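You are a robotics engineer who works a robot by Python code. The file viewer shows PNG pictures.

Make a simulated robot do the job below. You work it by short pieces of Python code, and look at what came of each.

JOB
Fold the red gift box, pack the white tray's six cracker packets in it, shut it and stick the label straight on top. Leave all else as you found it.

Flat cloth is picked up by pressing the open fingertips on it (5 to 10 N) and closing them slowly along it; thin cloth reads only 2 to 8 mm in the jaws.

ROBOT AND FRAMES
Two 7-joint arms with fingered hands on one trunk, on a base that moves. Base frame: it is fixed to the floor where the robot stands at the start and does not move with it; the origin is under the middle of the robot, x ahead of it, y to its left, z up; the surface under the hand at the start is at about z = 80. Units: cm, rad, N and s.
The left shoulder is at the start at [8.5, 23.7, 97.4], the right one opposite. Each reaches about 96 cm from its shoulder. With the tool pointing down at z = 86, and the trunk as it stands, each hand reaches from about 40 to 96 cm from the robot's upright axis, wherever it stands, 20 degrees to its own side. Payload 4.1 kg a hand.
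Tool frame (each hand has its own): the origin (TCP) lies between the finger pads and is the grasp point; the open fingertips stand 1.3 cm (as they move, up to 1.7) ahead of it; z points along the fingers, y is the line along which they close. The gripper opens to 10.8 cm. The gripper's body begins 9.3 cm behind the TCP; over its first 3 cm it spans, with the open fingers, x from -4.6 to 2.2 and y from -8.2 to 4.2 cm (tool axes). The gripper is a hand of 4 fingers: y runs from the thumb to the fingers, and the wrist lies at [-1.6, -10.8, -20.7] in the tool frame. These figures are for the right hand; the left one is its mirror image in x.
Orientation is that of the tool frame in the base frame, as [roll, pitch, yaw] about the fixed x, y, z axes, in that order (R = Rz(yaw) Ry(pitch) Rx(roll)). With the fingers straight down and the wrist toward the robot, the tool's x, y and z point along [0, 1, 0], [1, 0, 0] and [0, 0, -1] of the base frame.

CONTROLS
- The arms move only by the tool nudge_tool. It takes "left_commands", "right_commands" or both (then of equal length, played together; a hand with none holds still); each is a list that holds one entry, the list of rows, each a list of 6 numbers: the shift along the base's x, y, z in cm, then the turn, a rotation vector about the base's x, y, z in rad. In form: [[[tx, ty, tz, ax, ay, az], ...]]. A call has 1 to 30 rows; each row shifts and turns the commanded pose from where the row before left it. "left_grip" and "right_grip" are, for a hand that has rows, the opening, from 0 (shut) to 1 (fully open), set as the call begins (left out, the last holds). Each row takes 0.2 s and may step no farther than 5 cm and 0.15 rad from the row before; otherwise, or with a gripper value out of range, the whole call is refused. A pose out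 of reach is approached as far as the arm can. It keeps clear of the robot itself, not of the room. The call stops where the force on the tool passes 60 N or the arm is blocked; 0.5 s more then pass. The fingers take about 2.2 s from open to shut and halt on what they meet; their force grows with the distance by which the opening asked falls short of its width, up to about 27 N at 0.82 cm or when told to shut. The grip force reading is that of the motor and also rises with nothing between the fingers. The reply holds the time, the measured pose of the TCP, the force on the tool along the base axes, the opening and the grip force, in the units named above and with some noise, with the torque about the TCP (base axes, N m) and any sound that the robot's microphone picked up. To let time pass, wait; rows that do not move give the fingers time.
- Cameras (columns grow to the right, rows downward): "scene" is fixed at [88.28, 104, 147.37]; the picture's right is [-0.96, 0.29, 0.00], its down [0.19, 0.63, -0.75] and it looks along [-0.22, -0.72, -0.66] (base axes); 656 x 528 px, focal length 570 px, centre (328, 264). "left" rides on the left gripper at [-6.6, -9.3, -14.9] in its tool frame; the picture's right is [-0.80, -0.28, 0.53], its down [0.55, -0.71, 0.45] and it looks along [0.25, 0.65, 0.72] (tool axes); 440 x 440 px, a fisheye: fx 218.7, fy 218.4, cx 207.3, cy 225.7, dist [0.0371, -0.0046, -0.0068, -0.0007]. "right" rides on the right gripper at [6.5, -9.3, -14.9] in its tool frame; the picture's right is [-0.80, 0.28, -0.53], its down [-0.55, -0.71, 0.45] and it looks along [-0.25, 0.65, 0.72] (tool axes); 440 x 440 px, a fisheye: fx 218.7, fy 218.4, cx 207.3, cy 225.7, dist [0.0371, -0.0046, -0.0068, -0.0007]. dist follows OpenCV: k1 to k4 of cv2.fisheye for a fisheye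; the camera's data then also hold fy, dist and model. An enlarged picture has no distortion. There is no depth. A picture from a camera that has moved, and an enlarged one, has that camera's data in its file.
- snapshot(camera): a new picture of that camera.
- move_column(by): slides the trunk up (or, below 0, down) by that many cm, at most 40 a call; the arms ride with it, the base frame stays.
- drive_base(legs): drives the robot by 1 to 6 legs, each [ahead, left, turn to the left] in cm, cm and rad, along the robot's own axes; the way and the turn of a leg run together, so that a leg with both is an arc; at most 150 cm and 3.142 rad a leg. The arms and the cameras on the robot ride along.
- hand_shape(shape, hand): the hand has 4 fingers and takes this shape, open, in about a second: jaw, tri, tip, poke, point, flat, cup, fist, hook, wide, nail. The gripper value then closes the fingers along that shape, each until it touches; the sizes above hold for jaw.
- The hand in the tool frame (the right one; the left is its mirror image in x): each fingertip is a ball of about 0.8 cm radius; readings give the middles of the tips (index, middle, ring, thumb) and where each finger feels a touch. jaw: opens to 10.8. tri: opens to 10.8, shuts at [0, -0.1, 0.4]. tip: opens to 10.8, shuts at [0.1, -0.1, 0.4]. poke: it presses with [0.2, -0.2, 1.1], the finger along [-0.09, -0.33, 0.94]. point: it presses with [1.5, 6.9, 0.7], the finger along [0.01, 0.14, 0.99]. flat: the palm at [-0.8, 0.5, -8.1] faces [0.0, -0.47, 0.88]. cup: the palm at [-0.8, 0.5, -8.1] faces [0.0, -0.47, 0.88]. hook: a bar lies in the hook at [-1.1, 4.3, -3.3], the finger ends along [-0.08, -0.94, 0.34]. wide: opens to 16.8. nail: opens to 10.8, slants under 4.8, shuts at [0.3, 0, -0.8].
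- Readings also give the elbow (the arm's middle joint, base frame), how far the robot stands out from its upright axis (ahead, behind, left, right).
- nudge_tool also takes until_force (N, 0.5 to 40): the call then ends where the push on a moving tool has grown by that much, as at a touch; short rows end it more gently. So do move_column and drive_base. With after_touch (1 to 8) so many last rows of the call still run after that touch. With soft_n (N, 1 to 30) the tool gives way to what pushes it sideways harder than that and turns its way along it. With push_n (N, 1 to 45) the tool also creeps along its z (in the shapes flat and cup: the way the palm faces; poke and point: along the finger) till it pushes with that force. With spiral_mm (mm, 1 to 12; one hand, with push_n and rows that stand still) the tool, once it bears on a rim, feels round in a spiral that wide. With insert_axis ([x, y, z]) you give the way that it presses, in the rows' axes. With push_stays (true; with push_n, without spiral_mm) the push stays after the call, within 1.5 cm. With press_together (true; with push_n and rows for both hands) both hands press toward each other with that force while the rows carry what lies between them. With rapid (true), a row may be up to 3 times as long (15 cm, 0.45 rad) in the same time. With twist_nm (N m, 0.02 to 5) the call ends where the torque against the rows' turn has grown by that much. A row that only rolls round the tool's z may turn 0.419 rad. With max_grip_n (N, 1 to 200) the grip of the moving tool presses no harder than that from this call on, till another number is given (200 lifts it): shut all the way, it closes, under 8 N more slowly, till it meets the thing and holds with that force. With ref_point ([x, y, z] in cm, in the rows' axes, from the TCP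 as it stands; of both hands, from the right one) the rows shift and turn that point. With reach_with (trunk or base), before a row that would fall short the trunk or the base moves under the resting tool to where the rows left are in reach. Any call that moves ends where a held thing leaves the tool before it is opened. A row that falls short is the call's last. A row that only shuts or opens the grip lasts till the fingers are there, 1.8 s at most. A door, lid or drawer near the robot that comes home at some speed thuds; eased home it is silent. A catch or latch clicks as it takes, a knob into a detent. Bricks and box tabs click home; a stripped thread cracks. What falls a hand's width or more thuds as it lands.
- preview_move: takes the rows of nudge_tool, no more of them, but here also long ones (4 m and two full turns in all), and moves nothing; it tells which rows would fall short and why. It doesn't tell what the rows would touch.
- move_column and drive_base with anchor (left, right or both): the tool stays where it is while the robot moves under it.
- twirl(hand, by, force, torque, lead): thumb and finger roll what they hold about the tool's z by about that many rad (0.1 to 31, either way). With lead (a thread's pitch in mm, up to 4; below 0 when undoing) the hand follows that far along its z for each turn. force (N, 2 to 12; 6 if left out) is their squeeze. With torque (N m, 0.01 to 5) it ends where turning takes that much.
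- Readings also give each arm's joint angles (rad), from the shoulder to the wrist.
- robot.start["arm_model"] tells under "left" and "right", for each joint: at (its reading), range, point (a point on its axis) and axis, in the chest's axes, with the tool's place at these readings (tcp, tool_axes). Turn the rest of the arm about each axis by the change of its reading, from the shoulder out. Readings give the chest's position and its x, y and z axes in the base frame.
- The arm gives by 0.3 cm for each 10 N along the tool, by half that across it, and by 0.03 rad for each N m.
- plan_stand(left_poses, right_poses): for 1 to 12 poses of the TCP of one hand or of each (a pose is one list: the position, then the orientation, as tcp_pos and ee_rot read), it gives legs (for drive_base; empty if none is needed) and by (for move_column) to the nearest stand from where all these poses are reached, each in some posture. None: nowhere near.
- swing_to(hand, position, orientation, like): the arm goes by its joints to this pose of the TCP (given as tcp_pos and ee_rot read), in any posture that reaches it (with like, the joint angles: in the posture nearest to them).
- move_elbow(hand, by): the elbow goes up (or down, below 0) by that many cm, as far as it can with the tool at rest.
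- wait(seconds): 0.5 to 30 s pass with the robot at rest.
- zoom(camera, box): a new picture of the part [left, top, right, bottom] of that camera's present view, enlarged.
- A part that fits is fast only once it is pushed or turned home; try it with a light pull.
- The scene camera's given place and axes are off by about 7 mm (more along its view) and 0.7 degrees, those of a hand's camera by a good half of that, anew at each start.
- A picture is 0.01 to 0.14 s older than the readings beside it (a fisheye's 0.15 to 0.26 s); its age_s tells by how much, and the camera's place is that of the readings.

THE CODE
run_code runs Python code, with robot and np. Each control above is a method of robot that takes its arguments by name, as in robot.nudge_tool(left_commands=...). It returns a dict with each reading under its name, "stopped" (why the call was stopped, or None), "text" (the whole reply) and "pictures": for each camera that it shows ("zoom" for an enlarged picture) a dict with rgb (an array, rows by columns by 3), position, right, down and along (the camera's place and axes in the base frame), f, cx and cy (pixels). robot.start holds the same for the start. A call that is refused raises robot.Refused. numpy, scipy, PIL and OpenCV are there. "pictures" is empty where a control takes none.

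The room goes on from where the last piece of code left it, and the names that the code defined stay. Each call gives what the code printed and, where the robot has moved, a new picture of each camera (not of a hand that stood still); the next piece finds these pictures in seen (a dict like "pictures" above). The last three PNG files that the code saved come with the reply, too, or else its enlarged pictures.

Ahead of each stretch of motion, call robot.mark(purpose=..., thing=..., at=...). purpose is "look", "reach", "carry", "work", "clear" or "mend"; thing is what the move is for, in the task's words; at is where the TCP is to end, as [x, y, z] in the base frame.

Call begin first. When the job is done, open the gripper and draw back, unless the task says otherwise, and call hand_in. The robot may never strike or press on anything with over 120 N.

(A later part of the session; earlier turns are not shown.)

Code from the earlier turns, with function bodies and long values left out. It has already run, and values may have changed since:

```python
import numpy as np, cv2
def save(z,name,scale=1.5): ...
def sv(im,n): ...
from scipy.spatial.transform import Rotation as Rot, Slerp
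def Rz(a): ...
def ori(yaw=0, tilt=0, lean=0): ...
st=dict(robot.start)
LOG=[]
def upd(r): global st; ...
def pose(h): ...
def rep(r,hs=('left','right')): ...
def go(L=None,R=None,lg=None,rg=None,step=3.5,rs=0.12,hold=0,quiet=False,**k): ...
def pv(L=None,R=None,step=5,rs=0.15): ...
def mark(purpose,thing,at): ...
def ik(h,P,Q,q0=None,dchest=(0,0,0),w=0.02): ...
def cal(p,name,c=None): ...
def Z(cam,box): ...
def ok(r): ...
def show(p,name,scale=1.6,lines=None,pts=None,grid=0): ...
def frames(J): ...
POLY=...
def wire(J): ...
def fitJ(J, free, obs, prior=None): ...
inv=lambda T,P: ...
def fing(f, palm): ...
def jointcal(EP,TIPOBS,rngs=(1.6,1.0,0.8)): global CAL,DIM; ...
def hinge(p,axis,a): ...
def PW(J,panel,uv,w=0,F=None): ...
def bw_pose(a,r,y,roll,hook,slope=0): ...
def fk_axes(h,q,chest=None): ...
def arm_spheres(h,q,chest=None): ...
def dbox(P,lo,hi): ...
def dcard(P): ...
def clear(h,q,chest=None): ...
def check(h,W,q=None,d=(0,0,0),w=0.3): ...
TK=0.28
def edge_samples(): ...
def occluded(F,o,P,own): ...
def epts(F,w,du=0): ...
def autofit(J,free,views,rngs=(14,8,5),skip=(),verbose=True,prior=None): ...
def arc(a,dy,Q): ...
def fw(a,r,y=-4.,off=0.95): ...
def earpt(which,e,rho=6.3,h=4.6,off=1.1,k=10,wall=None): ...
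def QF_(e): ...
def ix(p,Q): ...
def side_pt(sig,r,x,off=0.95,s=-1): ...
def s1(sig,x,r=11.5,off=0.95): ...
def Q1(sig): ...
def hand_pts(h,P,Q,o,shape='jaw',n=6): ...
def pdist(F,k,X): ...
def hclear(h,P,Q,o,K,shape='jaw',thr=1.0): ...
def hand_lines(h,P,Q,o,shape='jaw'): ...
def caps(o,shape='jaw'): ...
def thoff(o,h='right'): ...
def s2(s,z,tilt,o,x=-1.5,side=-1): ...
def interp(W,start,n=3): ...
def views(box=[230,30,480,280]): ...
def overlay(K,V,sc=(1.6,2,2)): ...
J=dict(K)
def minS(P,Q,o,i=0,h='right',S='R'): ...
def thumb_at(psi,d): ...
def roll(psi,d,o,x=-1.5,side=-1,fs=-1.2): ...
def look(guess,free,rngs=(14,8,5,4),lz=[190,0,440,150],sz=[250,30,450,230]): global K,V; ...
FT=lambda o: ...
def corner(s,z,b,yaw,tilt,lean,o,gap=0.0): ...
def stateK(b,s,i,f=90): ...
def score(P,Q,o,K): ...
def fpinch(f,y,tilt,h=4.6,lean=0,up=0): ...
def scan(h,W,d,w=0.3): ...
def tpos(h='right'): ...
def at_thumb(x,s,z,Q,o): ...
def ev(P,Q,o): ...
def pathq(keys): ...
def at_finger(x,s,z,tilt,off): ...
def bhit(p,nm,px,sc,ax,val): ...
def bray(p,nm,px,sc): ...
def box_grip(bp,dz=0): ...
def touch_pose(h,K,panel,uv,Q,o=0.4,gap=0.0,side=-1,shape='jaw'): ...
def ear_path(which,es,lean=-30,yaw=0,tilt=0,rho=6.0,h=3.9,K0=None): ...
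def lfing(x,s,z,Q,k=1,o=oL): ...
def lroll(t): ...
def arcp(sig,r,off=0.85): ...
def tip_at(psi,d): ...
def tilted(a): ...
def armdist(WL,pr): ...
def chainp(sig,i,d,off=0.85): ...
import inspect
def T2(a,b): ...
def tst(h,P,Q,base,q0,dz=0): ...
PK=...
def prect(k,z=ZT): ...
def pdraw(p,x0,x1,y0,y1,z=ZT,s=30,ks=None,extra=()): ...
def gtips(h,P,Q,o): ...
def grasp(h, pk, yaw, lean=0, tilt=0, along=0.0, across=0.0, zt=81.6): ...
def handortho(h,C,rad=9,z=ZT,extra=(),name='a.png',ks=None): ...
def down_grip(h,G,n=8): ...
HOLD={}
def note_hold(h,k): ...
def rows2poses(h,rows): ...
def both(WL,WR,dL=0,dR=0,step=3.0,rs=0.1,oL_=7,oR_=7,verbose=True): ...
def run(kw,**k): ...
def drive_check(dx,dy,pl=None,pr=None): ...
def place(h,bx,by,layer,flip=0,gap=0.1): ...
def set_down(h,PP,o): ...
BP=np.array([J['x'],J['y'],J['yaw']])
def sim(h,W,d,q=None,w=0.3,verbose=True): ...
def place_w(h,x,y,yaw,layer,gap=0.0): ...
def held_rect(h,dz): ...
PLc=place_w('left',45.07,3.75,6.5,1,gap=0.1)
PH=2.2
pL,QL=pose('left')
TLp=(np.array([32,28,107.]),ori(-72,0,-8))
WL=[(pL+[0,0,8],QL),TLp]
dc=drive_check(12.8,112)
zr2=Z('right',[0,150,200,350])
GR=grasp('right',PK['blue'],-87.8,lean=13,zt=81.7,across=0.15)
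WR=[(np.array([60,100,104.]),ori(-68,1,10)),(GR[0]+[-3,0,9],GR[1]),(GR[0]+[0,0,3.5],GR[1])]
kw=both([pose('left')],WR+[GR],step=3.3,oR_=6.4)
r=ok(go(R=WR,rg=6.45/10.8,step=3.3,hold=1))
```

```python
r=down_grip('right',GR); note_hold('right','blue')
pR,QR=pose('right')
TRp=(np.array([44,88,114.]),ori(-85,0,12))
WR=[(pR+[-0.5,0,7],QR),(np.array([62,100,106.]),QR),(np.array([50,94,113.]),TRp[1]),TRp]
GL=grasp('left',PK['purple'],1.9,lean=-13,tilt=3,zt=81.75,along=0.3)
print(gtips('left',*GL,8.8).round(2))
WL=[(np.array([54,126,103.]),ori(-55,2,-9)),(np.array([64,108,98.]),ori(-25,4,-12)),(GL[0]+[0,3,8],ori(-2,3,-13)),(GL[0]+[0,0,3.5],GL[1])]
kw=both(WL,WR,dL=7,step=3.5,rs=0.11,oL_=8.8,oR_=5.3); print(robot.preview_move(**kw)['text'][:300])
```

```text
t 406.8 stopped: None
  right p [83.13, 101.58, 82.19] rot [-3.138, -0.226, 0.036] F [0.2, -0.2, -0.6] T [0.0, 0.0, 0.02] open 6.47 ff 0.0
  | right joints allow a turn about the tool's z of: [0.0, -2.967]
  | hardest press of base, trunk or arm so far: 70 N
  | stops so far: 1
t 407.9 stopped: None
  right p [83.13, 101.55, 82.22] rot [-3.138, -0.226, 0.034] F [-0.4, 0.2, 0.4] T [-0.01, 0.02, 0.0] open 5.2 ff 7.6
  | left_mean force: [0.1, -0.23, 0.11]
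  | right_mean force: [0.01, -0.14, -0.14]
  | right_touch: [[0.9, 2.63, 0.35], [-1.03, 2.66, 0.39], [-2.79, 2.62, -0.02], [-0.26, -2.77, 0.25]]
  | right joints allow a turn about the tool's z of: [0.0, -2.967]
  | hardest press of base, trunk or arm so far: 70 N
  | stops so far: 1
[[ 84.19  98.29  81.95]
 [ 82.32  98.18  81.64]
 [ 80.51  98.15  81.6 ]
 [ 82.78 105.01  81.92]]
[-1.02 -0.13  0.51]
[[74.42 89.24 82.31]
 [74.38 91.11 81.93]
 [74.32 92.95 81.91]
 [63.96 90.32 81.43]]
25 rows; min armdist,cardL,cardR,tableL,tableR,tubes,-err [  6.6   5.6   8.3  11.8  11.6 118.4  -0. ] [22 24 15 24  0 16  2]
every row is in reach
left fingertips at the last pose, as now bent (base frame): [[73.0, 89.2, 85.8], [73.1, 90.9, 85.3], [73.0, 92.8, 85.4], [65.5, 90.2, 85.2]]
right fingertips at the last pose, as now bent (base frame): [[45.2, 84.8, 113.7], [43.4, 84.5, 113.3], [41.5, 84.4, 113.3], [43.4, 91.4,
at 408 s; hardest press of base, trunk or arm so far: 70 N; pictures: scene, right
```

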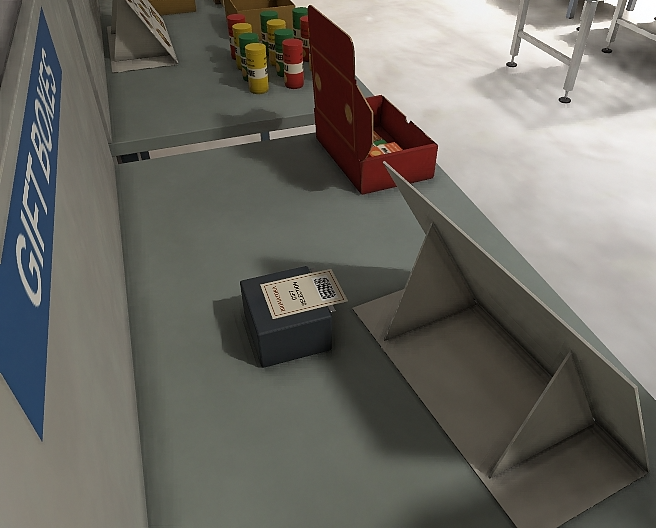

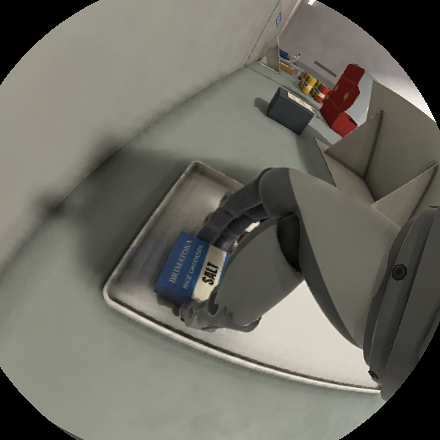

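```python
GL=grasp('left',PK['purple'],1.9,lean=-12,tilt=1,zt=81.7,along=0.2)
WL=[(np.array([54,126,103.]),ori(-55,2,-9)),(np.array([64,108,98.]),ori(-25,3,-12)),(GL[0]+[0,3,8],ori(-2,1,-12)),(GL[0]+[0,0,3.5],GL[1])]
kw=both(WL,WR,dL=7,step=3.5,rs=0.11,oL_=8.8,oR_=5.3); assert 'every row' in robot.preview_move(**kw)['text']
mark('carry','blue cracker packet (left hand reaches for the purple one)',TRp[0])
r=ok(run(kw,left_grip=8.8/10.8)); print(r['left_elbow'],clear('left',np.array(r['left_joint angles'])))
zz=handortho('left',PK['purple'],rad=9,extra=gtips('left',*GL,8.8),ks=['purple'])
```

```text
25 rows; min armdist,cardL,cardR,tableL,tableR,tubes,-err [  6.3   5.7   8.3  11.8  11.6 118.4  -0. ] [22 24 15 24  0 16  2]
t 414.1 stopped: None
  left p [69.26, 89.7, 85.67] rot [3.125, 0.212, 1.597] F [-0.2, 0.5, 0.6] T [0.02, 0.03, -0.02] open 8.82 ff 0.0
  right p [43.89, 87.86, 113.99] rot [3.14, -0.21, 0.095] F [-0.2, 1.0, -0.4] T [-0.01, 0.0, 0.01] open 5.0 ff 8.1
  | right_touch: [[0.98, 2.55, 0.42], [-1.01, 2.74, 0.42], [-2.74, 2.7, 0.06], [-0.3, -2.89, 0.37]]
  | left joints allow a turn about the tool's z of: [1.047, -0.349]
  | right joints allow a turn about the tool's z of: [4.014, -1.92]
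  | hardest press of base, trunk or arm so far: 70 N
  | stops so far: 1
[42.02, 125.77, 105.28] {'tubes': 129.8, 'table': 12.0, 'card': 6.2}
at 414 s; hardest press of base, trunk or arm so far: 70 N; pictures: scene, right, left, a.png
```

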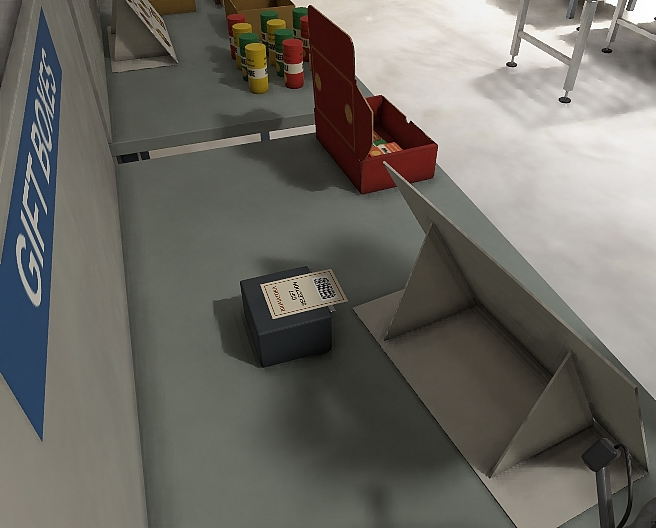

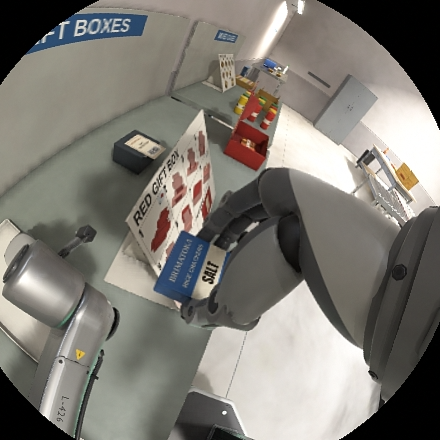

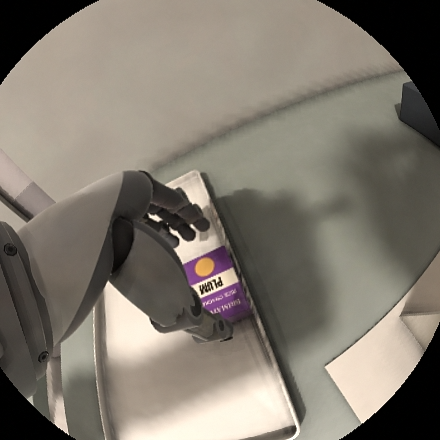

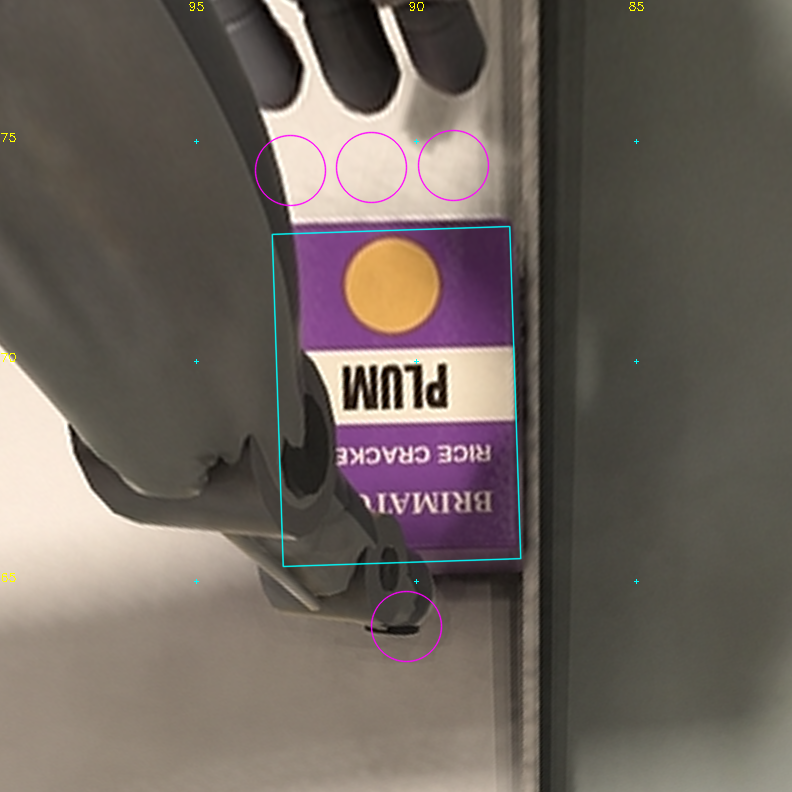

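```python
PK['purple']=[69.3,90.5,1.2]
GL=grasp('left',PK['purple'],1.2,lean=-12,tilt=1,zt=81.7,along=0.2)
r=down_grip('left',GL); note_hold('left','purple')
pL,QL=pose('left')
for TL,yw,ti in (([54,112,102],-15,1),([52,114,100],-20,5),([51,118,100],-25,5),([56,112,104],-5,1)):
    TLp=(np.array(TL,float),ori(yw,ti,-12))
    WL=[(pL+[0,0.5,7],QL),(np.array([62,103,96.]),ori(yw/2,1,-12)),TLp]
    kw=both(WL,[pose('right')],step=3.3,oL_=7.5,oR_=5.3); print(TL,robot.preview_move(left_commands=kw['left_commands'])['text'][:130])
    a=drive_check(-18,-12,TLp); print(a)
```

```text
t 416.1 stopped: None
  left p [69.17, 90.11, 82.27] rot [3.123, 0.203, 1.588] F [0.1, -0.3, 0.1] T [0.03, 0.01, -0.02] open 8.82 ff 0.1
  | right_touch: [[0.89, 2.6, 0.39], [-0.99, 2.61, 0.37], [-2.76, 2.75, -0.09], [-0.22, -2.77, 0.26]]
  | left joints allow a turn about the tool's z of: [1.047, -0.349]
  | hardest press of base, trunk or arm so far: 70 N
  | stops so far: 1
t 418.4 stopped: None
  left p [69.39, 90.21, 82.33] rot [3.123, 0.203, 1.588] F [-0.1, 0.1, 0.2] T [0.02, -0.02, 0.0] open 7.12 ff 7.8
  | left_mean force: [-0.12, 0.02, -0.04]
  | left_touch: [[-0.88, 3.75, 0.42], [0.89, 3.65, 0.44], [2.73, 3.79, -0.07], [0.48, -3.8, 0.27]]
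  | right_mean force: [-0.04, 0.04, -0.14]
  | right_touch: [[0.83, 2.62, 0.39], [-1.01, 2.69, 0.39], [-2.77, 2.7, -0.02], [-0.3, -2.87, 0.34]]
  | left joints allow a turn about the tool's z of: [1.047, -0.349]
  | hardest press of base, trunk or arm so far: 70 N
  | stops so far: 1
[[73.63 89.39 82.2 ]
 [73.71 91.2  81.88]
 [73.6  92.9  81.82]
 [65.01 90.54 81.86]]
[ 0.45 -0.1   0.75]
11 rows; min armdist,cardL,cardR,tableL,tableR,tubes,-err [  6.3   5.1   9.4  11.7  40.  118.5  -0. ] [2 1 0 0 0 0 2]
[54, 112, 102] every row is in reach
left fingertips at the last pose, as now bent (base frame): [[57.8, 110.0, 101.8], [58.3, 111.7, 101.5], [58
[17.9, 8.4]
12 rows; min armdist,cardL,cardR,tableL,tableR,tubes,-err [  6.3   5.1   9.4  11.6  40.  118.5  -0. ] [2 1 0 0 0 0 2]
[52, 114, 100] every row is in reach
left fingertips at the last pose, as now bent (base frame): [[55.6, 111.7, 100.1], [56.3, 113.3, 99.8], [56.
[20.1, 8.4]
13 rows; min armdist,cardL,cardR,tableL,tableR,tubes,-err [  6.4   5.1   9.4  11.6  40.  118.5  -0. ] [2 1 0 0 0 0 2]
[51, 118, 100] every row is in reach
left fingertips at the last pose, as now bent (base frame): [[54.4, 115.4, 100.2], [55.2, 116.9, 99.8], [56.
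[23.9, 8.4]
11 rows; min armdist,cardL,cardR,tableL,tableR,tubes,-err [  6.1   5.1   9.4  11.7  40.  118.5  -0. ] [2 1 0 0 0 0 2]
[56, 112, 104] every row is in reach
left fingertips at the last pose, as now bent (base frame): [[60.1, 110.7, 103.8], [60.3, 112.4, 103.5], [60
[17.8, 8.4]
at 418 s; hardest press of base, trunk or arm so far: 70 N; pictures: scene, left
```

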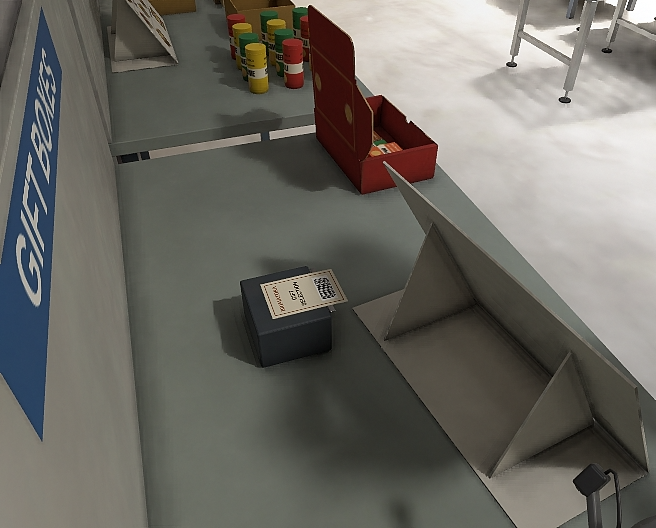

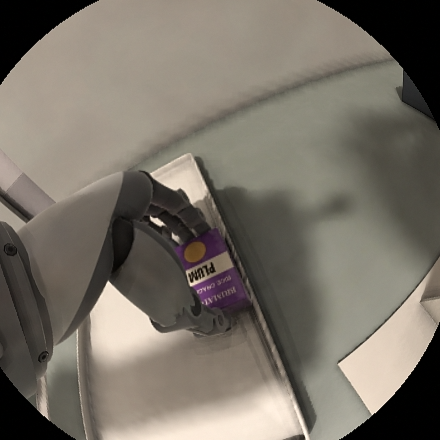

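```python
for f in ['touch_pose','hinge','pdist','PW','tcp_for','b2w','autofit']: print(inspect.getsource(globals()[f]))
for k in ('l','t','dL','sL','iL','f'): print(k,np.array(POLY[k]).round(2).tolist())
```

```text
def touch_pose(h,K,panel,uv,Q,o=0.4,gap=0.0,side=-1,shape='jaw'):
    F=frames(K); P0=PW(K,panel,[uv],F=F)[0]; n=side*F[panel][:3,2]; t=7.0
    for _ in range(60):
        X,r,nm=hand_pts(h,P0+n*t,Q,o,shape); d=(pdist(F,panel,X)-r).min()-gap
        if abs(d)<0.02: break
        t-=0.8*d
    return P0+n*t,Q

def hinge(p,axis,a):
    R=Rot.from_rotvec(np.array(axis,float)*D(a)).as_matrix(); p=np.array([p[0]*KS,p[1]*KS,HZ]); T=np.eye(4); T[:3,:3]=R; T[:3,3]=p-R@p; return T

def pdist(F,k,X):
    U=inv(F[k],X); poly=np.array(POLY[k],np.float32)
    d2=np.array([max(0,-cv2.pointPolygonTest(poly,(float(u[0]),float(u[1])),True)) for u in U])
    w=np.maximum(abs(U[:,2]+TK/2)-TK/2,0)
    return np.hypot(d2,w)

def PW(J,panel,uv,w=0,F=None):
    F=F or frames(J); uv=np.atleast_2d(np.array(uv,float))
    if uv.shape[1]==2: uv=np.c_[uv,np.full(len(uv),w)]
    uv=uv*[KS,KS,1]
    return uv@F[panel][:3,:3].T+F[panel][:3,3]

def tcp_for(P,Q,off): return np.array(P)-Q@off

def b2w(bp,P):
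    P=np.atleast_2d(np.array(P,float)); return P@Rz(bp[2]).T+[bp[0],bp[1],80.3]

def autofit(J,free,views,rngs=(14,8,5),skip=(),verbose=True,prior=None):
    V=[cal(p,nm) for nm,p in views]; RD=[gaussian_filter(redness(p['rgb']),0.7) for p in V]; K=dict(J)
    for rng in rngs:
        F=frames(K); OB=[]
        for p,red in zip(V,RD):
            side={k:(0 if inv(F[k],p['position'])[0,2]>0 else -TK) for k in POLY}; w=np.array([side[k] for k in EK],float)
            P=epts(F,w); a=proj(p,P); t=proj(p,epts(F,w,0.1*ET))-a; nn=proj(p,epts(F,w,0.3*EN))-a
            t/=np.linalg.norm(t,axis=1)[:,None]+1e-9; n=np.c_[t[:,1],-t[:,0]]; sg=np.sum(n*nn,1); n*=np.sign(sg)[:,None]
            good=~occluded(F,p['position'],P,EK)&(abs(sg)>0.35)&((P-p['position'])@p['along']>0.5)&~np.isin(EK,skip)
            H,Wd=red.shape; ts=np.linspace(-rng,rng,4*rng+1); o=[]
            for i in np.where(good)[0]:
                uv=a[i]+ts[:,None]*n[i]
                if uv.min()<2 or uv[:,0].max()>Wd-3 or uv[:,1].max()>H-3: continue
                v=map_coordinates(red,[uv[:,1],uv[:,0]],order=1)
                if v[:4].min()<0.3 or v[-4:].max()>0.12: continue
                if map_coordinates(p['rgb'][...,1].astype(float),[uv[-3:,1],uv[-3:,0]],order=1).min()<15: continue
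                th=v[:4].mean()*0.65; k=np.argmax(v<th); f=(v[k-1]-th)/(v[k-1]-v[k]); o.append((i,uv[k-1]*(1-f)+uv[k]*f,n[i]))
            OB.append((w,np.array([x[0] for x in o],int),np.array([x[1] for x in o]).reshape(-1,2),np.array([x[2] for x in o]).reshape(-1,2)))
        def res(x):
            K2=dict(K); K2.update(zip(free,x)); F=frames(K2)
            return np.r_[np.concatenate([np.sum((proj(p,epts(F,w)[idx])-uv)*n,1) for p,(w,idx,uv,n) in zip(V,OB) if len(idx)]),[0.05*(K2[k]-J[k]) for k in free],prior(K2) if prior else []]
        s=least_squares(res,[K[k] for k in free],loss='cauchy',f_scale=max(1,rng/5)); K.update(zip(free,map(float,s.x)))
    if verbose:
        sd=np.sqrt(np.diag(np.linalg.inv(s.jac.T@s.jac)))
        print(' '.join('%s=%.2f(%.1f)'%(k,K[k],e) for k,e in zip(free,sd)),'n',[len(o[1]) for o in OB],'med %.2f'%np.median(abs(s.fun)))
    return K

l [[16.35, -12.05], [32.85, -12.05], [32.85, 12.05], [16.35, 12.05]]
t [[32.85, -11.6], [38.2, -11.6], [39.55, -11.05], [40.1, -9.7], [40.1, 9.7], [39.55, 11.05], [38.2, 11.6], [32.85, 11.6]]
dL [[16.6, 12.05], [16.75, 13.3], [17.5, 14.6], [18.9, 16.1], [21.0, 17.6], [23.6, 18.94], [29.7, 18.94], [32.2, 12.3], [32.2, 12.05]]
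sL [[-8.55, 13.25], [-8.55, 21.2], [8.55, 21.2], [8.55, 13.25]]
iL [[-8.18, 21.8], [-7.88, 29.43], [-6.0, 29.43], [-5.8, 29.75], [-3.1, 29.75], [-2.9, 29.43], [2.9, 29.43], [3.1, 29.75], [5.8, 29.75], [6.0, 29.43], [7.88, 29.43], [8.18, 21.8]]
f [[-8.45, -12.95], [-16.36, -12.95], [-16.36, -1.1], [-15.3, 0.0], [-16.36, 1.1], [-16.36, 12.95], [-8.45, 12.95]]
at 418 s; hardest press of base, trunk or arm so far: 70 N; pictures: none, as the robot has not moved
```

```python
def ixoff(h,o): return FT(o)[0]*[1 if h=='right' else -1,1,1]
def paddle(h,K,Q,o=10.4,u=11.5,w=5.0,gap=0.0):
    s=1 if h=='left' else -1
    P=PW(K,'dL' if h=='left' else 'dR',[[16.35+u,s*(12.05+w),-TK-0.8-gap]])[0]
    return (P-Q@ixoff(h,o),Q)
def st_(l,dL,dR,t=1.4,b=None):
    K2=dict(J); K2.update(l=l,dL=dL,dR=dR,t=t)
    if b: K2['b']=b
    return K2
B=lambda y,t,l: Rz(BP[2])@ori(y,t,l)
seq=[(0,0,43,(-90,8,-10),(18,0,32)),(2,22,43,(-88,10,-8),(18,0,32)),(3,45,45,(-85,14,-4),(18,0,32)),(3,70,70,(-80,18,0),(18,0,30)),(3,96,96,(-75,20,0),(18,0,28)),(28,96,96,(-72,20,0),(15,0,28)),(55,96,96,(-68,20,0),(12,0,28))]
WLp=[];WRp=[]
for l,a,b_,ql,qr in seq:
    K2=st_(l,a,b_); pl_=paddle('left',K2,B(*ql)); pr_=paddle('right',K2,B(*qr)); WLp.append(pl_); WRp.append(pr_)
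    print(l,a,pl_[0].round(1),hclear('left',*pl_,10.4,K2),pr_[0].round(1),hclear('right',*pr_,10.4,K2))
qLb=np.array([0.866,0.353,-0.888,1.845,1.101,-1.302,-0.119]); qRb=np.array([1.9,0.5,-2.1,1.5,-1.9,1.1,-1.2])
for bx,by in ((-18,-2),(-18,6),(-12,-2),(-12,6),(-12,-10)):
    d=np.array([bx-0.12,by-118.88,0]); print(bx,by)
    sim('left',interp(WLp[1:],WLp[0],3),d,qLb); sim('right',interp(WRp[1:],WRp[0],3),d,qRb)
```

```text
0 0 [55.  21.5 98.8] {'dL': ('ix3', -0.0)} [ 49.1 -21.3  99.5] {'dR': ('ix3', -0.0)}
2 22 [52.5 21.3 98.7] {'dL': ('ix3', -0.0)} [ 48.7 -21.3  99.4] {'dR': ('ix3', -0.0)}
3 45 [50.2 20.2 98.4] {'dL': ('ix3', -0.0)} [ 48.3 -21.2  99.3] {'dR': ('ix3', -0.0)}
3 70 [48.3 18.4 98. ] {'dL': ('ix3', -0.0)} [ 46.7 -19.8  99.4] {'dR': ('ix3', -0.0)}
3 96 [47.3 16.1 97.8] {'dL': ('ix3', -0.0)} [ 45.8 -17.7  99.4] {'dR': ('ix3', -0.0)}
28 96 [42.7 15.6 94.7] {'dL': ('ix3', -0.0)} [ 41.3 -17.8  96.3] {'dR': ('ix3', -0.0)}
55 96 [39.5 15.2 89.5] {'dL': ('ix2', -0.1)} [ 38.4 -17.8  91.1] {'dR': ('ix3', -0.0)}
-18 -2
left -err,card,table,jl [-0.01  4.9  13.8   0.25] q [ 0.39  0.72 -0.2   2.16  1.28 -1.22 -0.27] elb [ 6. 45. 89.]
right -err,card,table,jl [-0.02 60.6  15.9   0.05] q [ 2.05  1.07 -2.36  1.99 -2.68  0.04 -0.9 ] elb [ 18. -46. 136.]
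-18 6
left -err,card,table,jl [-0.01  5.   11.5   0.33] q [ 0.47  0.61 -0.36  2.18  1.08 -1.21 -0.12] elb [ 9. 49. 88.]
right -err,card,table,jl [-1.03 60.6  15.9   0.05] q [ 2.07  1.2  -2.48  1.95 -2.81 -0.12 -0.9 ] elb [ 14. -42. 136.]
-12 -2
left -err,card,table,jl [-0.01  5.   12.5   0.17] q [ 0.26  0.75 -0.17  2.34  1.25 -1.22 -0.2 ] elb [ 7. 47. 88.]
right -err,card,table,jl [-0.03 60.6  15.9   0.05] q [ 1.03  1.38 -1.17  2.08 -1.75  0.59 -2.29] elb [ 15. -60. 116.]
-12 6
left -err,card,table,jl [-0.01  5.1   9.7   0.14] q [ 0.37  0.64 -0.37  2.37  1.02 -1.23 -0.03] elb [12. 51. 87.]
right -err,card,table,jl [-2.14 60.6  15.8   0.05] q [ 2.12  1.31 -2.52  2.14 -2.81 -0.01 -0.96] elb [ 17. -45. 136.]
-12 -10
left -err,card,table,jl [-0.01  4.9  15.2   0.19] q [ 0.17  0.84  0.03  2.26  1.48 -1.24 -0.39] elb [ 4. 42. 90.]
right -err,card,table,jl [-0.02 60.6  15.9   0.26] q [ 1.29  1.19 -1.37  2.12 -2.01  0.65 -1.86] elb [ 22. -62. 118.]
at 418 s; hardest press of base, trunk or arm so far: 70 N; pictures: none, as the robot has not moved
```

```python
TLp=(np.array([53,142,101.]),ori(-15,3,-12))
WL=[(pL+[0,0.5,7],QL),(np.array([62,106,96.]),ori(-5,1,-12)),TLp]
kw=both(WL,[pose('right')],step=3.8,oL_=7.5,oR_=5.3); r=robot.preview_move(left_commands=kw['left_commands']); print(r['text'][:200])
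def drive_check2(pts,pl=None,pr=None):
    out=[]; pts=np.array(pts,float); T=np.concatenate([np.linspace(pts[i],pts[i+1],40) for i in range(len(pts)-1)])
    for h,p in (('left',pl),('right',pr)):
        p=pose(h) if p is None else p
        q,e,_=ik(h,*p,w=0.3); X,r=arm_spheres(h,q); X2,r2,_=hand_pts(h,*p,7.5); X=np.r_[X,X2,[p[0]]]; r=np.r_[r,r2,4.8]
        out.append(round(float(min((dcard(X+[t[0],t[1],0])-r).min() for t in T)),1))
    return out
dc=drive_check2([[0,0],[-17,-25],[-15,-121]],TLp); print(dc)
assert 'every row' in r['text'] and min(dc)>4
mark('carry','purple cracker packet',TLp[0])
r=ok(go(L=WL,step=3.8))
dc=drive_check2([[0,0],[-17,-25],[-15,-121]]); print(dc); assert min(dc)>4
mark('carry','blue and purple cracker packets',[29,-33,114])
r=upd(robot.drive_base(legs=[[-17,-25,0],[2.5,-96,0]])); LOG.append(r); rep(r); print(r['robot x, y, heading'])
```

```text
17 rows; min armdist,cardL,cardR,tableL,tableR,tubes,-err [  6.5   5.1   9.4  12.1  40.  118.5  -0. ] [ 1  1  0  0  0  0 16]
every row is in reach
left fingertips at the last pose, as now bent (base frame): [[56.7, 140.0, 101.0], [57.3, 141.7, 100.6], [57.8, 143.5, 100.6], [48.8, 143.6, 100.3]]
[5.8, 7.7]
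t 423.0 stopped: None
  left p [52.9, 142.06, 100.79] rot [3.089, 0.21, 1.304] F [0.2, -0.4, 0.1] T [-0.02, 0.02, 0.01] open 7.03 ff 7.6
  | left_touch: [[-0.9, 3.67, 0.35], [1.0, 3.68, 0.39], [2.73, 3.65, 0.06], [0.51, -3.84, 0.24]]
  | right_touch: [[0.94, 2.73, 0.39], [-1.02, 2.64, 0.4], [-2.69, 2.72, -0.02], [-0.29, -2.79, 0.3]]
  | left joints allow a turn about the tool's z of: [4.014, -0.175]
  | hardest press of base, trunk or arm so far: 70 N
  | stops so far: 1
[5.8, 7.6]
t 430.3 stopped: None
  left p [38.02, 20.82, 100.88] rot [3.089, 0.214, 1.302] F [0.8, -0.4, 0.4] T [0.0, -0.01, 0.0] open 6.97 ff 8.2
  right p [28.97, -33.28, 113.97] rot [3.141, -0.211, 0.092] F [-0.2, 0.2, 0.7] T [-0.02, -0.02, -0.01] open 5.13 ff 7.9
  | left_touch: [[-0.92, 3.7, 0.32], [0.88, 3.71, 0.36], [2.69, 3.72, -0.03], [0.49, -3.77, 0.25]]
  | right_touch: [[0.92, 2.7, 0.31], [-0.95, 2.71, 0.41], [-2.83, 2.7, -0.05], [-0.34, -2.76, 0.32]]
  | hardest press of base, trunk or arm so far: 70 N
  | stops so far: 1
[-14.72, -2.31, -0.008]
at 430 s; hardest press of base, trunk or arm so far: 70 N; pictures: scene, right, left
```

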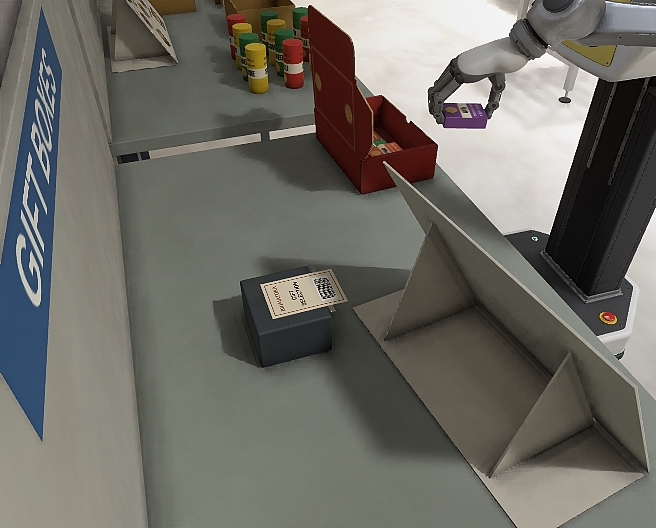

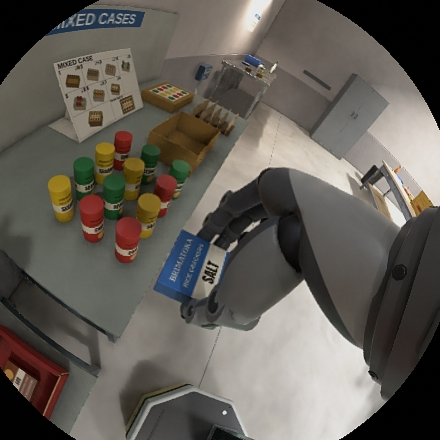

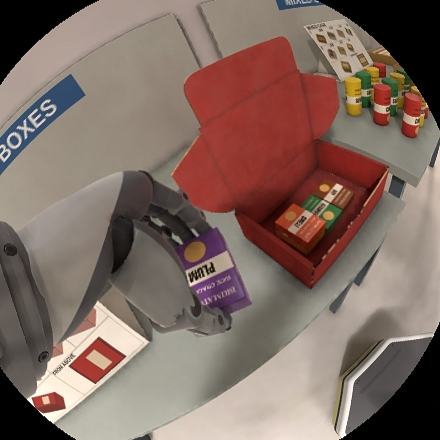

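```python
def place_w(h,x,y,yaw,layer,gap=0.0):
    k,off,Rk=HOLD[h]; c=[(Rz(yaw+a)@Rk.T) for a in (0,180)]; Q0=pose(h)[1]
    Q=min(c,key=lambda Q:Rot.from_matrix(Q@Q0.T).magnitude())
    C=np.array([x,y,80.2+PH/2+layer*PH+gap]); return C-Q@off,Q
PR=place_w('right',45.9,-7.5,5.5,1,gap=0.05); print(PR[0],hclear('right',*PR,5.9,J,thr=2))
WR=[(PR[0]+[-4,-4,15],PR[1]),(PR[0]+[0,0,7.5],PR[1]),(PR[0]+[0,0,0.8],PR[1])]
kw=both([pose('left')],WR,step=3.3,oL_=7.5,oR_=5.3); r=robot.preview_move(right_commands=kw['right_commands']); assert 'every row' in r['text']
print([hclear('right',P,Q,5.3,J,thr=1.5) for P,Q in rows2poses('right',kw['right_commands'][0])])
mark('carry','blue cracker packet',PR[0])
r=ok(go(R=WR,step=3.3)); r=set_down('right',PR,5.95)
```

```text
[46.78 -7.55 84.27] {'eFR': ('ri1', 1.2), 'eBR': ('ix2', 1.7), 'sR': ('mi1', 1.5), 'iR': ('ri1', 0.9)}
14 rows; min armdist,cardL,cardR,tableL,tableR,tubes,-err [10.8 21.1 35.3 23.3 11.  30.  -0.2] [13  0 13  7 13  3  0]
[{}, {}, {}, {}, {}, {}, {}, {}, {}, {}, {}, {}, {}, {'eFR': ('ri1', 1.5), 'iR': ('ri1', 1.2)}]
t 434.3 stopped: None
  right p [46.8, -7.6, 85.0] rot [3.139, -0.225, 0.092] F [0.5, 0.6, -0.3] T [0.0, -0.01, -0.01] open 5.01 ff 8.0
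  | left_touch: [[-0.9, 3.72, 0.34], [0.89, 3.77, 0.38], [2.72, 3.71, -0.03], [0.52, -3.77, 0.32]]
  | right_touch: [[0.95, 2.73, 0.45], [-0.99, 2.67, 0.44], [-2.73, 2.69, 0.05], [-0.24, -2.76, 0.31]]
  | right joints allow a turn about the tool's z of: [6.109, -4.014]
  | hardest press of base, trunk or arm so far: 70 N
  | stops so far: 1
t 435.6 stopped: stopped in row 3 (right hand): the force on the tool changed by as much as was asked; the commanded pose now lies on the row's line, as far along as the tool got
  right p [46.75, -7.55, 84.22] rot [-3.136, -0.228, 0.09] F [-0.1, -0.3, 0.3] T [0.02, -0.01, -0.01] open 5.09 ff 8.4
  | left_touch: [[-0.91, 3.68, 0.44], [0.9, 3.68, 0.38], [2.67, 3.74, -0.01], [0.55, -3.79, 0.28]]
  | right_touch: [[0.91, 2.76, 0.36], [-1.01, 2.76, 0.39], [-2.73, 2.74, 0.0], [-0.32, -2.77, 0.26]]
  | right joints allow a turn about the tool's z of: [6.109, -4.014]
  | hardest press of base, trunk or arm so far: 70 N
  | stops so far: 1
  | stopped in row 3 (right hand): the force on the tool changed by as much as was asked; the commanded pose now lies on the row's line, as far along as the tool got
t 437.1 stopped: None
  right p [46.67, -7.57, 84.21] rot [-3.136, -0.228, 0.09] F [0.0, 1.0, -0.3] T [-0.01, -0.02, 0.0] open 5.89 ff 0.0
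  | left_mean force: [-0.02, -0.26, -0.45]
  | left_touch: [[-0.93, 3.74, 0.37], [0.9, 3.73, 0.48], [2.67, 3.68, 0.04], [0.53, -3.79, 0.32]]
  | right_mean force: [0.22, 0.47, -0.2]
  | right_touch: [-, [-1.04, 6.92, -3.9], -, -]
  | right joints allow a turn about the tool's z of: [6.109, -4.014]
  | hardest press of base, trunk or arm so far: 70 N
  | stops so far: 1
at 437 s; hardest press of base, trunk or arm so far: 70 N; pictures: scene, right
```

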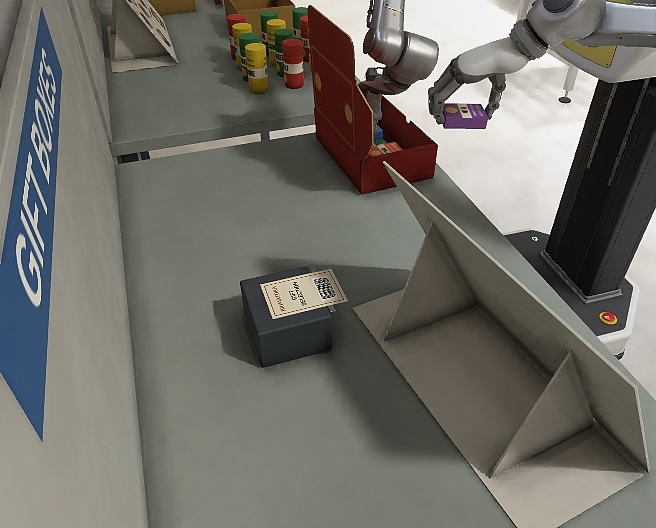

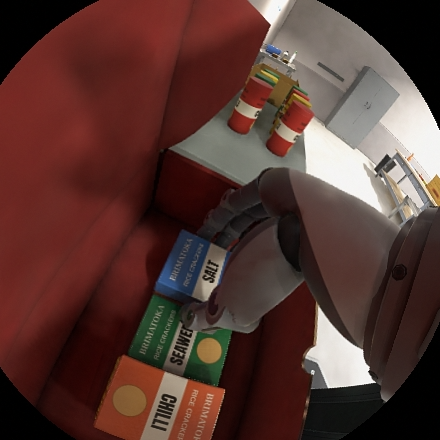

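```python
pR,QR=pose('right')
PLc=place_w('left',45.4,-1.85,6.0,1,gap=0.05); print(PLc[0],hclear('left',*PLc,8,J,thr=2))
pre=paddle('right',st_(0,0,43),B(15,0,28),gap=3.5); print(pre[0])
WR=[(pR+[0,0.2,1],QR),(pR+[0,0.2,7.5],QR),(np.array([40,-15,98.]),ori(-50,0,15)),(np.array([41,-24,100.]),ori(-10,0,22)),pre]
WL=[(PLc[0]+[-2,8,15],PLc[1]),(PLc[0]+[0,0,7.5],PLc[1]),(PLc[0]+[0,0,2.9],PLc[1])]
kw=both(WL,WR,dL=11,step=3.3,rs=0.12,oL_=7.5,oR_=6); print(robot.preview_move(**kw)['text'][:400])
print([hclear('right',P,Q,6,J,thr=1.5) for P,Q in rows2poses('right',kw['right_commands'][0])])
print([hclear('left',P,Q,7.3,J,thr=1.5) for P,Q in rows2poses('left',kw['left_commands'][0])])
check('right',WR)
```

```text
[45.51 -2.13 84.38] {}
[ 51.68 -23.12  99.38]
21 rows; min armdist,cardL,cardR,tableL,tableR,tubes,-err [11.  20.3 35.9  9.9 13.4 16.3 -0.2] [ 0 19  0 20  0 18  0]
every row is in reach
left fingertips at the last pose, as now bent (base frame): [[49.9, -2.7, 87.2], [49.8, -1.0, 86.9], [49.6, 0.9, 86.9], [41.2, -2.2, 87.0]]
right fingertips at the last pose, as now bent (base frame): [[54.8, -21.0, 99.5], [55.4, -22.6, 98.6], [56.1, -24.2, 98.1], [48.2, -24.7, 99.0]]
[{}, {}, {}, {}, {}, {}, {}, {}, {}, {}, {}, {}, {}, {}, {}, {}, {}, {}, {}, {}, {}]
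[{}, {}, {}, {}, {}, {}, {}, {}, {}, {}, {}, {}, {}, {}, {}, {}, {}, {}, {}, {}, {}]
[46.67 -7.37 85.21] err 0.0 [ 1.84  0.35 -2.01  1.38 -1.54  1.46 -0.26] elb [ 31. -22. 126.] wr [ 39.   3. 105.] {'tubes': 33.4, 'table': 11.2, 'card': 35.2}
[46.67 -7.37 91.71] err 0.0 [ 1.94  0.42 -1.97  1.43 -1.49  1.52 -0.31] elb [ 30. -23. 130.] wr [ 39.   3. 112.] {'tubes': 34.5, 'table': 17.7, 'card': 37.3}
[ 40. -15.  98.] err 0.0 [ 2.11  0.83 -1.98  2.06 -1.82  1.29 -0.53] elb [ 24. -37. 139.] wr [ 28. -11. 118.] {'tubes': 28.1, 'table': 23.8, 'card': 51.4}
[ 41. -24. 100.] err 0.0 [ 2.13  1.38 -2.2   2.11 -1.95  0.58 -1.46] elb [ 12. -54. 136.] wr [ 29. -31. 119.] {'tubes': 20.5, 'table': 25.3, 'card': 67.5}
[ 51.68 -23.12  99.38] err 0.1 [ 2.17  0.97 -2.52  1.6  -2.81 -0.41 -0.69] elb [ 21. -42. 139.] wr [ 45. -37. 117.] {'tubes': 19.2, 'table': 24.1, 'card': 65.8}
at 437 s; hardest press of base, trunk or arm so far: 70 N; pictures: scene
```

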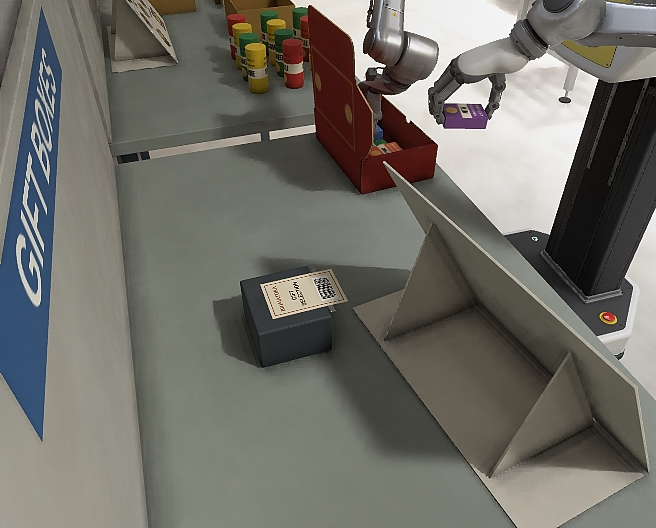

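```python
WR=[(pR+[0,0.2,1],QR),(pR+[0,0.2,7.5],QR),(np.array([41,-15,97.]),ori(-50,0,12)),(np.array([42,-24,99.]),ori(-5,0,14))]
kw=both(WL,WR,dL=9,step=3.3,rs=0.12,oL_=7.5,oR_=6); assert 'every row' in robot.preview_move(**kw)['text']
mark('carry','purple cracker packet (right hand draws back)',PLc[0])
r=ok(run(kw)); print(r['right_joint angles'],r['right_elbow'],r['left_joint angles'],r['left_elbow'])
PK['orange']=[45.0,3.85,6.5]; PK['blue']=[45.8,-7.5,5.5]
zz=cal(Z('left',[150,190,320,360]),'left'); show(zz,'a.png',2,lines=[held_rect('left',1.1),held_rect('left',-1.1),prect('orange',84.7),prect('blue',84.7)])
zz=handortho('right',BP,rad=15,ks=['orange','blue'],name='c.png',z=84.7)
```

```text
19 rows; min armdist,cardL,cardR,tableL,tableR,tubes,-err [11.  20.3 35.9  9.9 13.4 21.1 -0.2] [ 0 17  0 18  0 13  0]
t 442.2 stopped: None
  left p [45.63, -2.19, 87.52] rot [3.126, 0.2, 1.67] F [-0.2, 0.1, -0.3] T [0.0, 0.0, 0.01] open 6.87 ff 8.1
  right p [41.93, -24.05, 99.08] rot [-3.137, -0.246, 1.483] F [-0.6, 0.2, 0.0] T [0.03, 0.03, 0.02] open 5.95 ff 0.1
  | left_touch: [[-0.89, 3.64, 0.46], [0.9, 3.65, 0.39], [2.73, 3.76, -0.03], [0.47, -3.82, 0.13]]
  | left joints allow a turn about the tool's z of: [6.283, -1.222]
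  | right joints allow a turn about the tool's z of: [6.283, -0.349]
  | hardest press of base, trunk or arm so far: 70 N
  | stops so far: 1
[2.115, 1.321, -2.171, 2.065, -1.873, 0.639, -1.644] [13.78, -52.61, 136.51] [1.241, 0.714, -1.435, 2.117, 0.585, -1.424, 1.939] [28.65, 36.42, 109.1]
at 442 s; hardest press of base, trunk or arm so far: 70 N; pictures: scene, right, left, a.png, c.png
```

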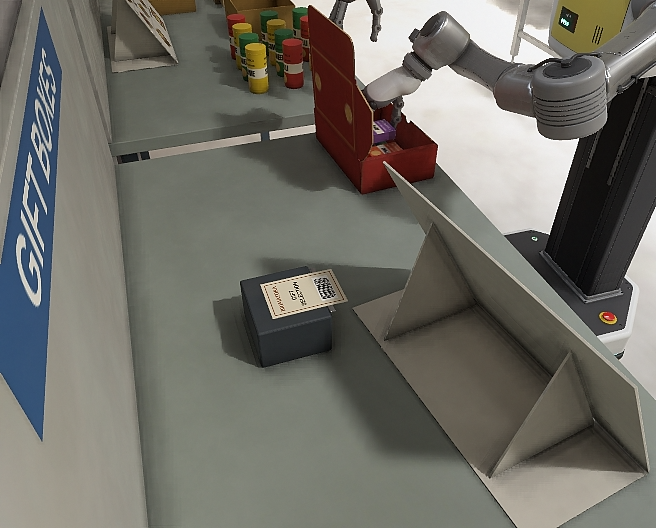

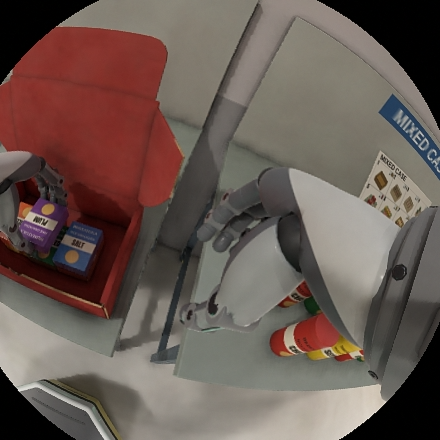

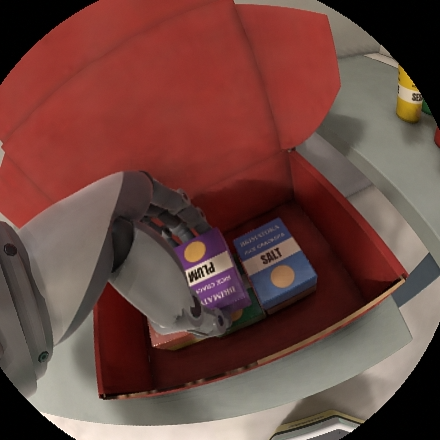

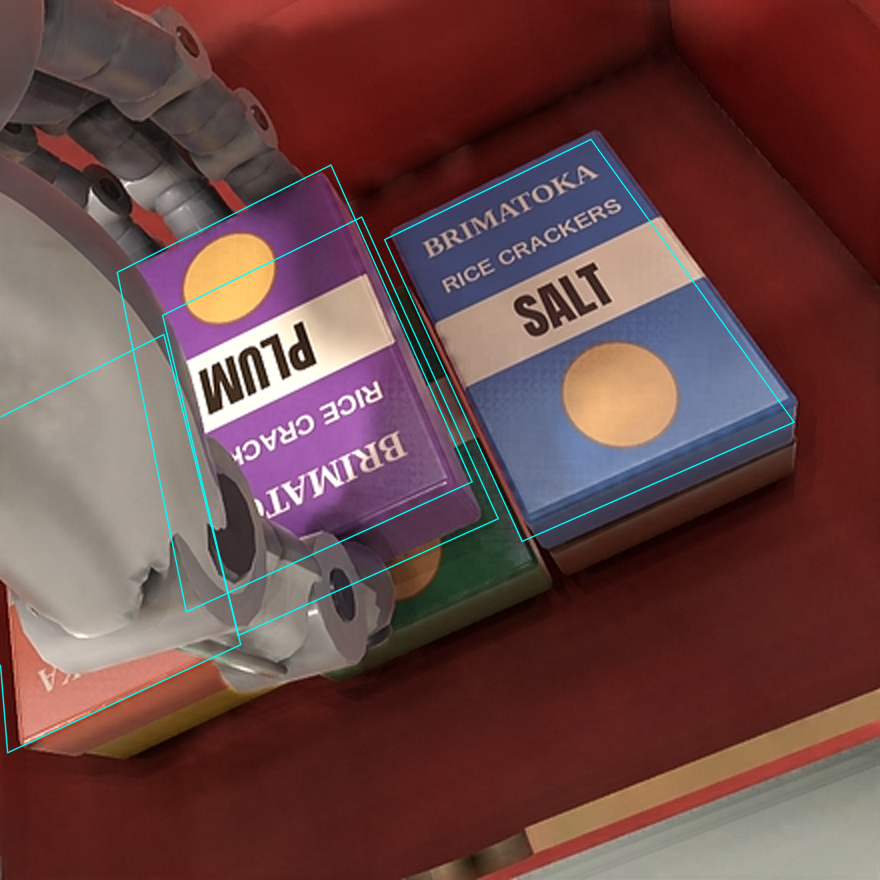

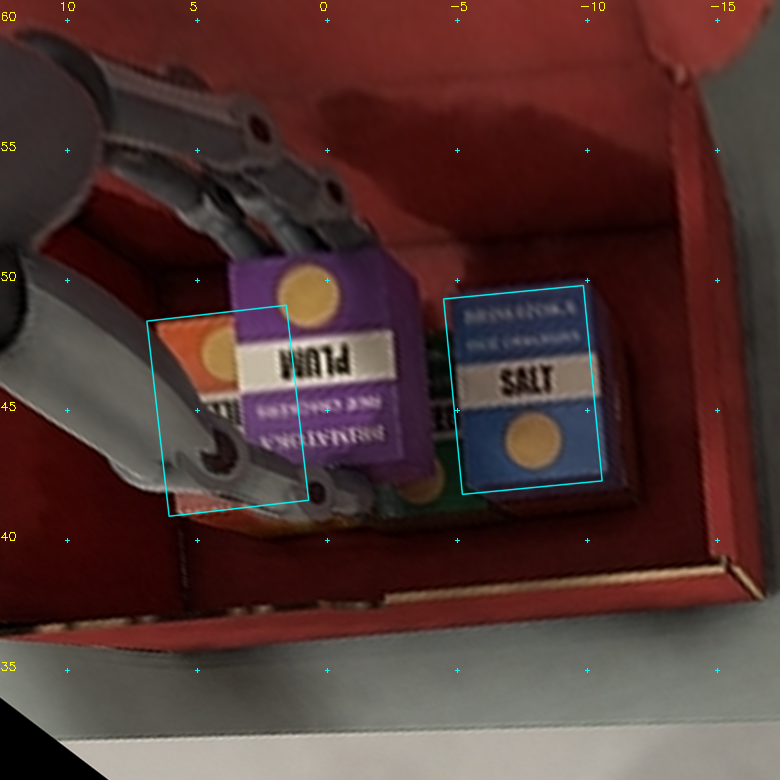

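```python
k,off,Rk=HOLD['left']; P,Q=pose('left'); HOLD['left']=(k,off+Q.T@np.array([0,0.2,0]),Q.T@Rz(-2.7)@Q@Rk)
PLc=place_w('left',45.4,-2.02,6.0,1,gap=0.0)
mark('carry','purple cracker packet',PLc[0])
r=go(L=[(PLc[0]+[0,0,2.5],PLc[1]),(PLc[0]+[0,0,-0.5],PLc[1])],step=0.6,rs=0.05,until_force=2.0)
assert r['left_tcp_pos'][2]<PLc[0][2]+0.4
r=upd(robot.nudge_tool(left_commands=[[[0.]*6]],left_grip=8.1/10.8)); rep(r,['left'])
```

```text
t 443.6 stopped: stopped in row 4 (left hand): the force on the tool changed by as much as was asked; the commanded pose now lies on the row's line, as far along as the tool got
  left p [45.57, -2.52, 86.06] rot [3.118, 0.201, 1.719] F [-0.1, -0.3, -0.5] T [-0.03, -0.03, 0.0] open 6.99 ff 8.0
  | left_touch: [[-0.88, 3.71, 0.35], [0.94, 3.75, 0.44], [2.68, 3.7, 0.0], [0.42, -3.8, 0.34]]
  | left joints allow a turn about the tool's z of: [5.585, -1.222]
  | hardest press of base, trunk or arm so far: 70 N
  | stops so far: 1
  | stopped in row 4 (left hand): the force on the tool changed by as much as was asked; the commanded pose now lies on the row's line, as far along as the tool got
Traceback (most recent call last):
  File "code195", line 5, in <module>
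    assert r['left_tcp_pos'][2]<PLc[0][2]+0.4
           ^^^^^^^^^^^^^^^^^^^^^^^^^^^^^^^^^^
AssertionError
at 444 s; hardest press of base, trunk or arm so far: 70 N; pictures: scene, left
```

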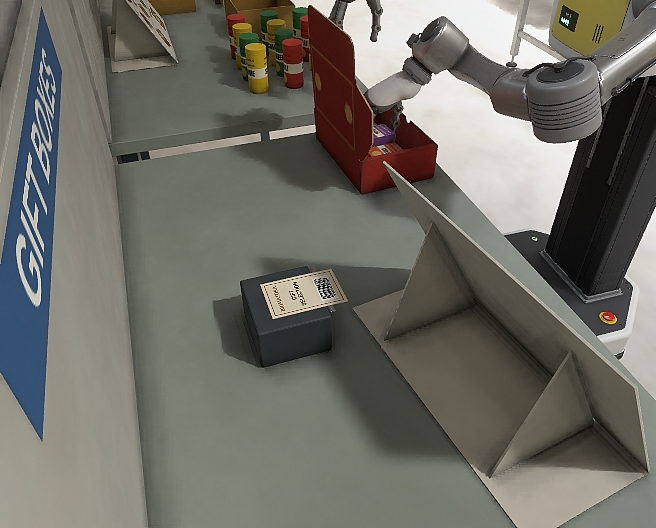

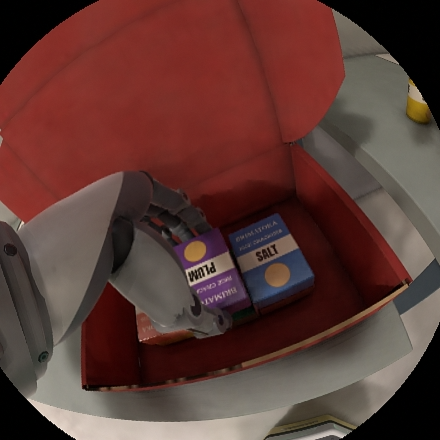

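```python
zz=cal(Z('left',[150,190,320,360]),'left'); show(zz,'a.png',2,lines=[held_rect('left',1.1),held_rect('left',-1.1),prect('orange',84.7),prect('blue',84.7)])
zs=Z('scene',[360,110,420,170]); save(zs,'b.png',1.6)
zr=Z('right',[5,190,115,290]); save(zr,'c.png',2); print(PLc[0])
```

```text
[45.54 -2.5  84.33]
at 444 s; hardest press of base, trunk or arm so far: 70 N; pictures: a.png, b.png, c.png
```

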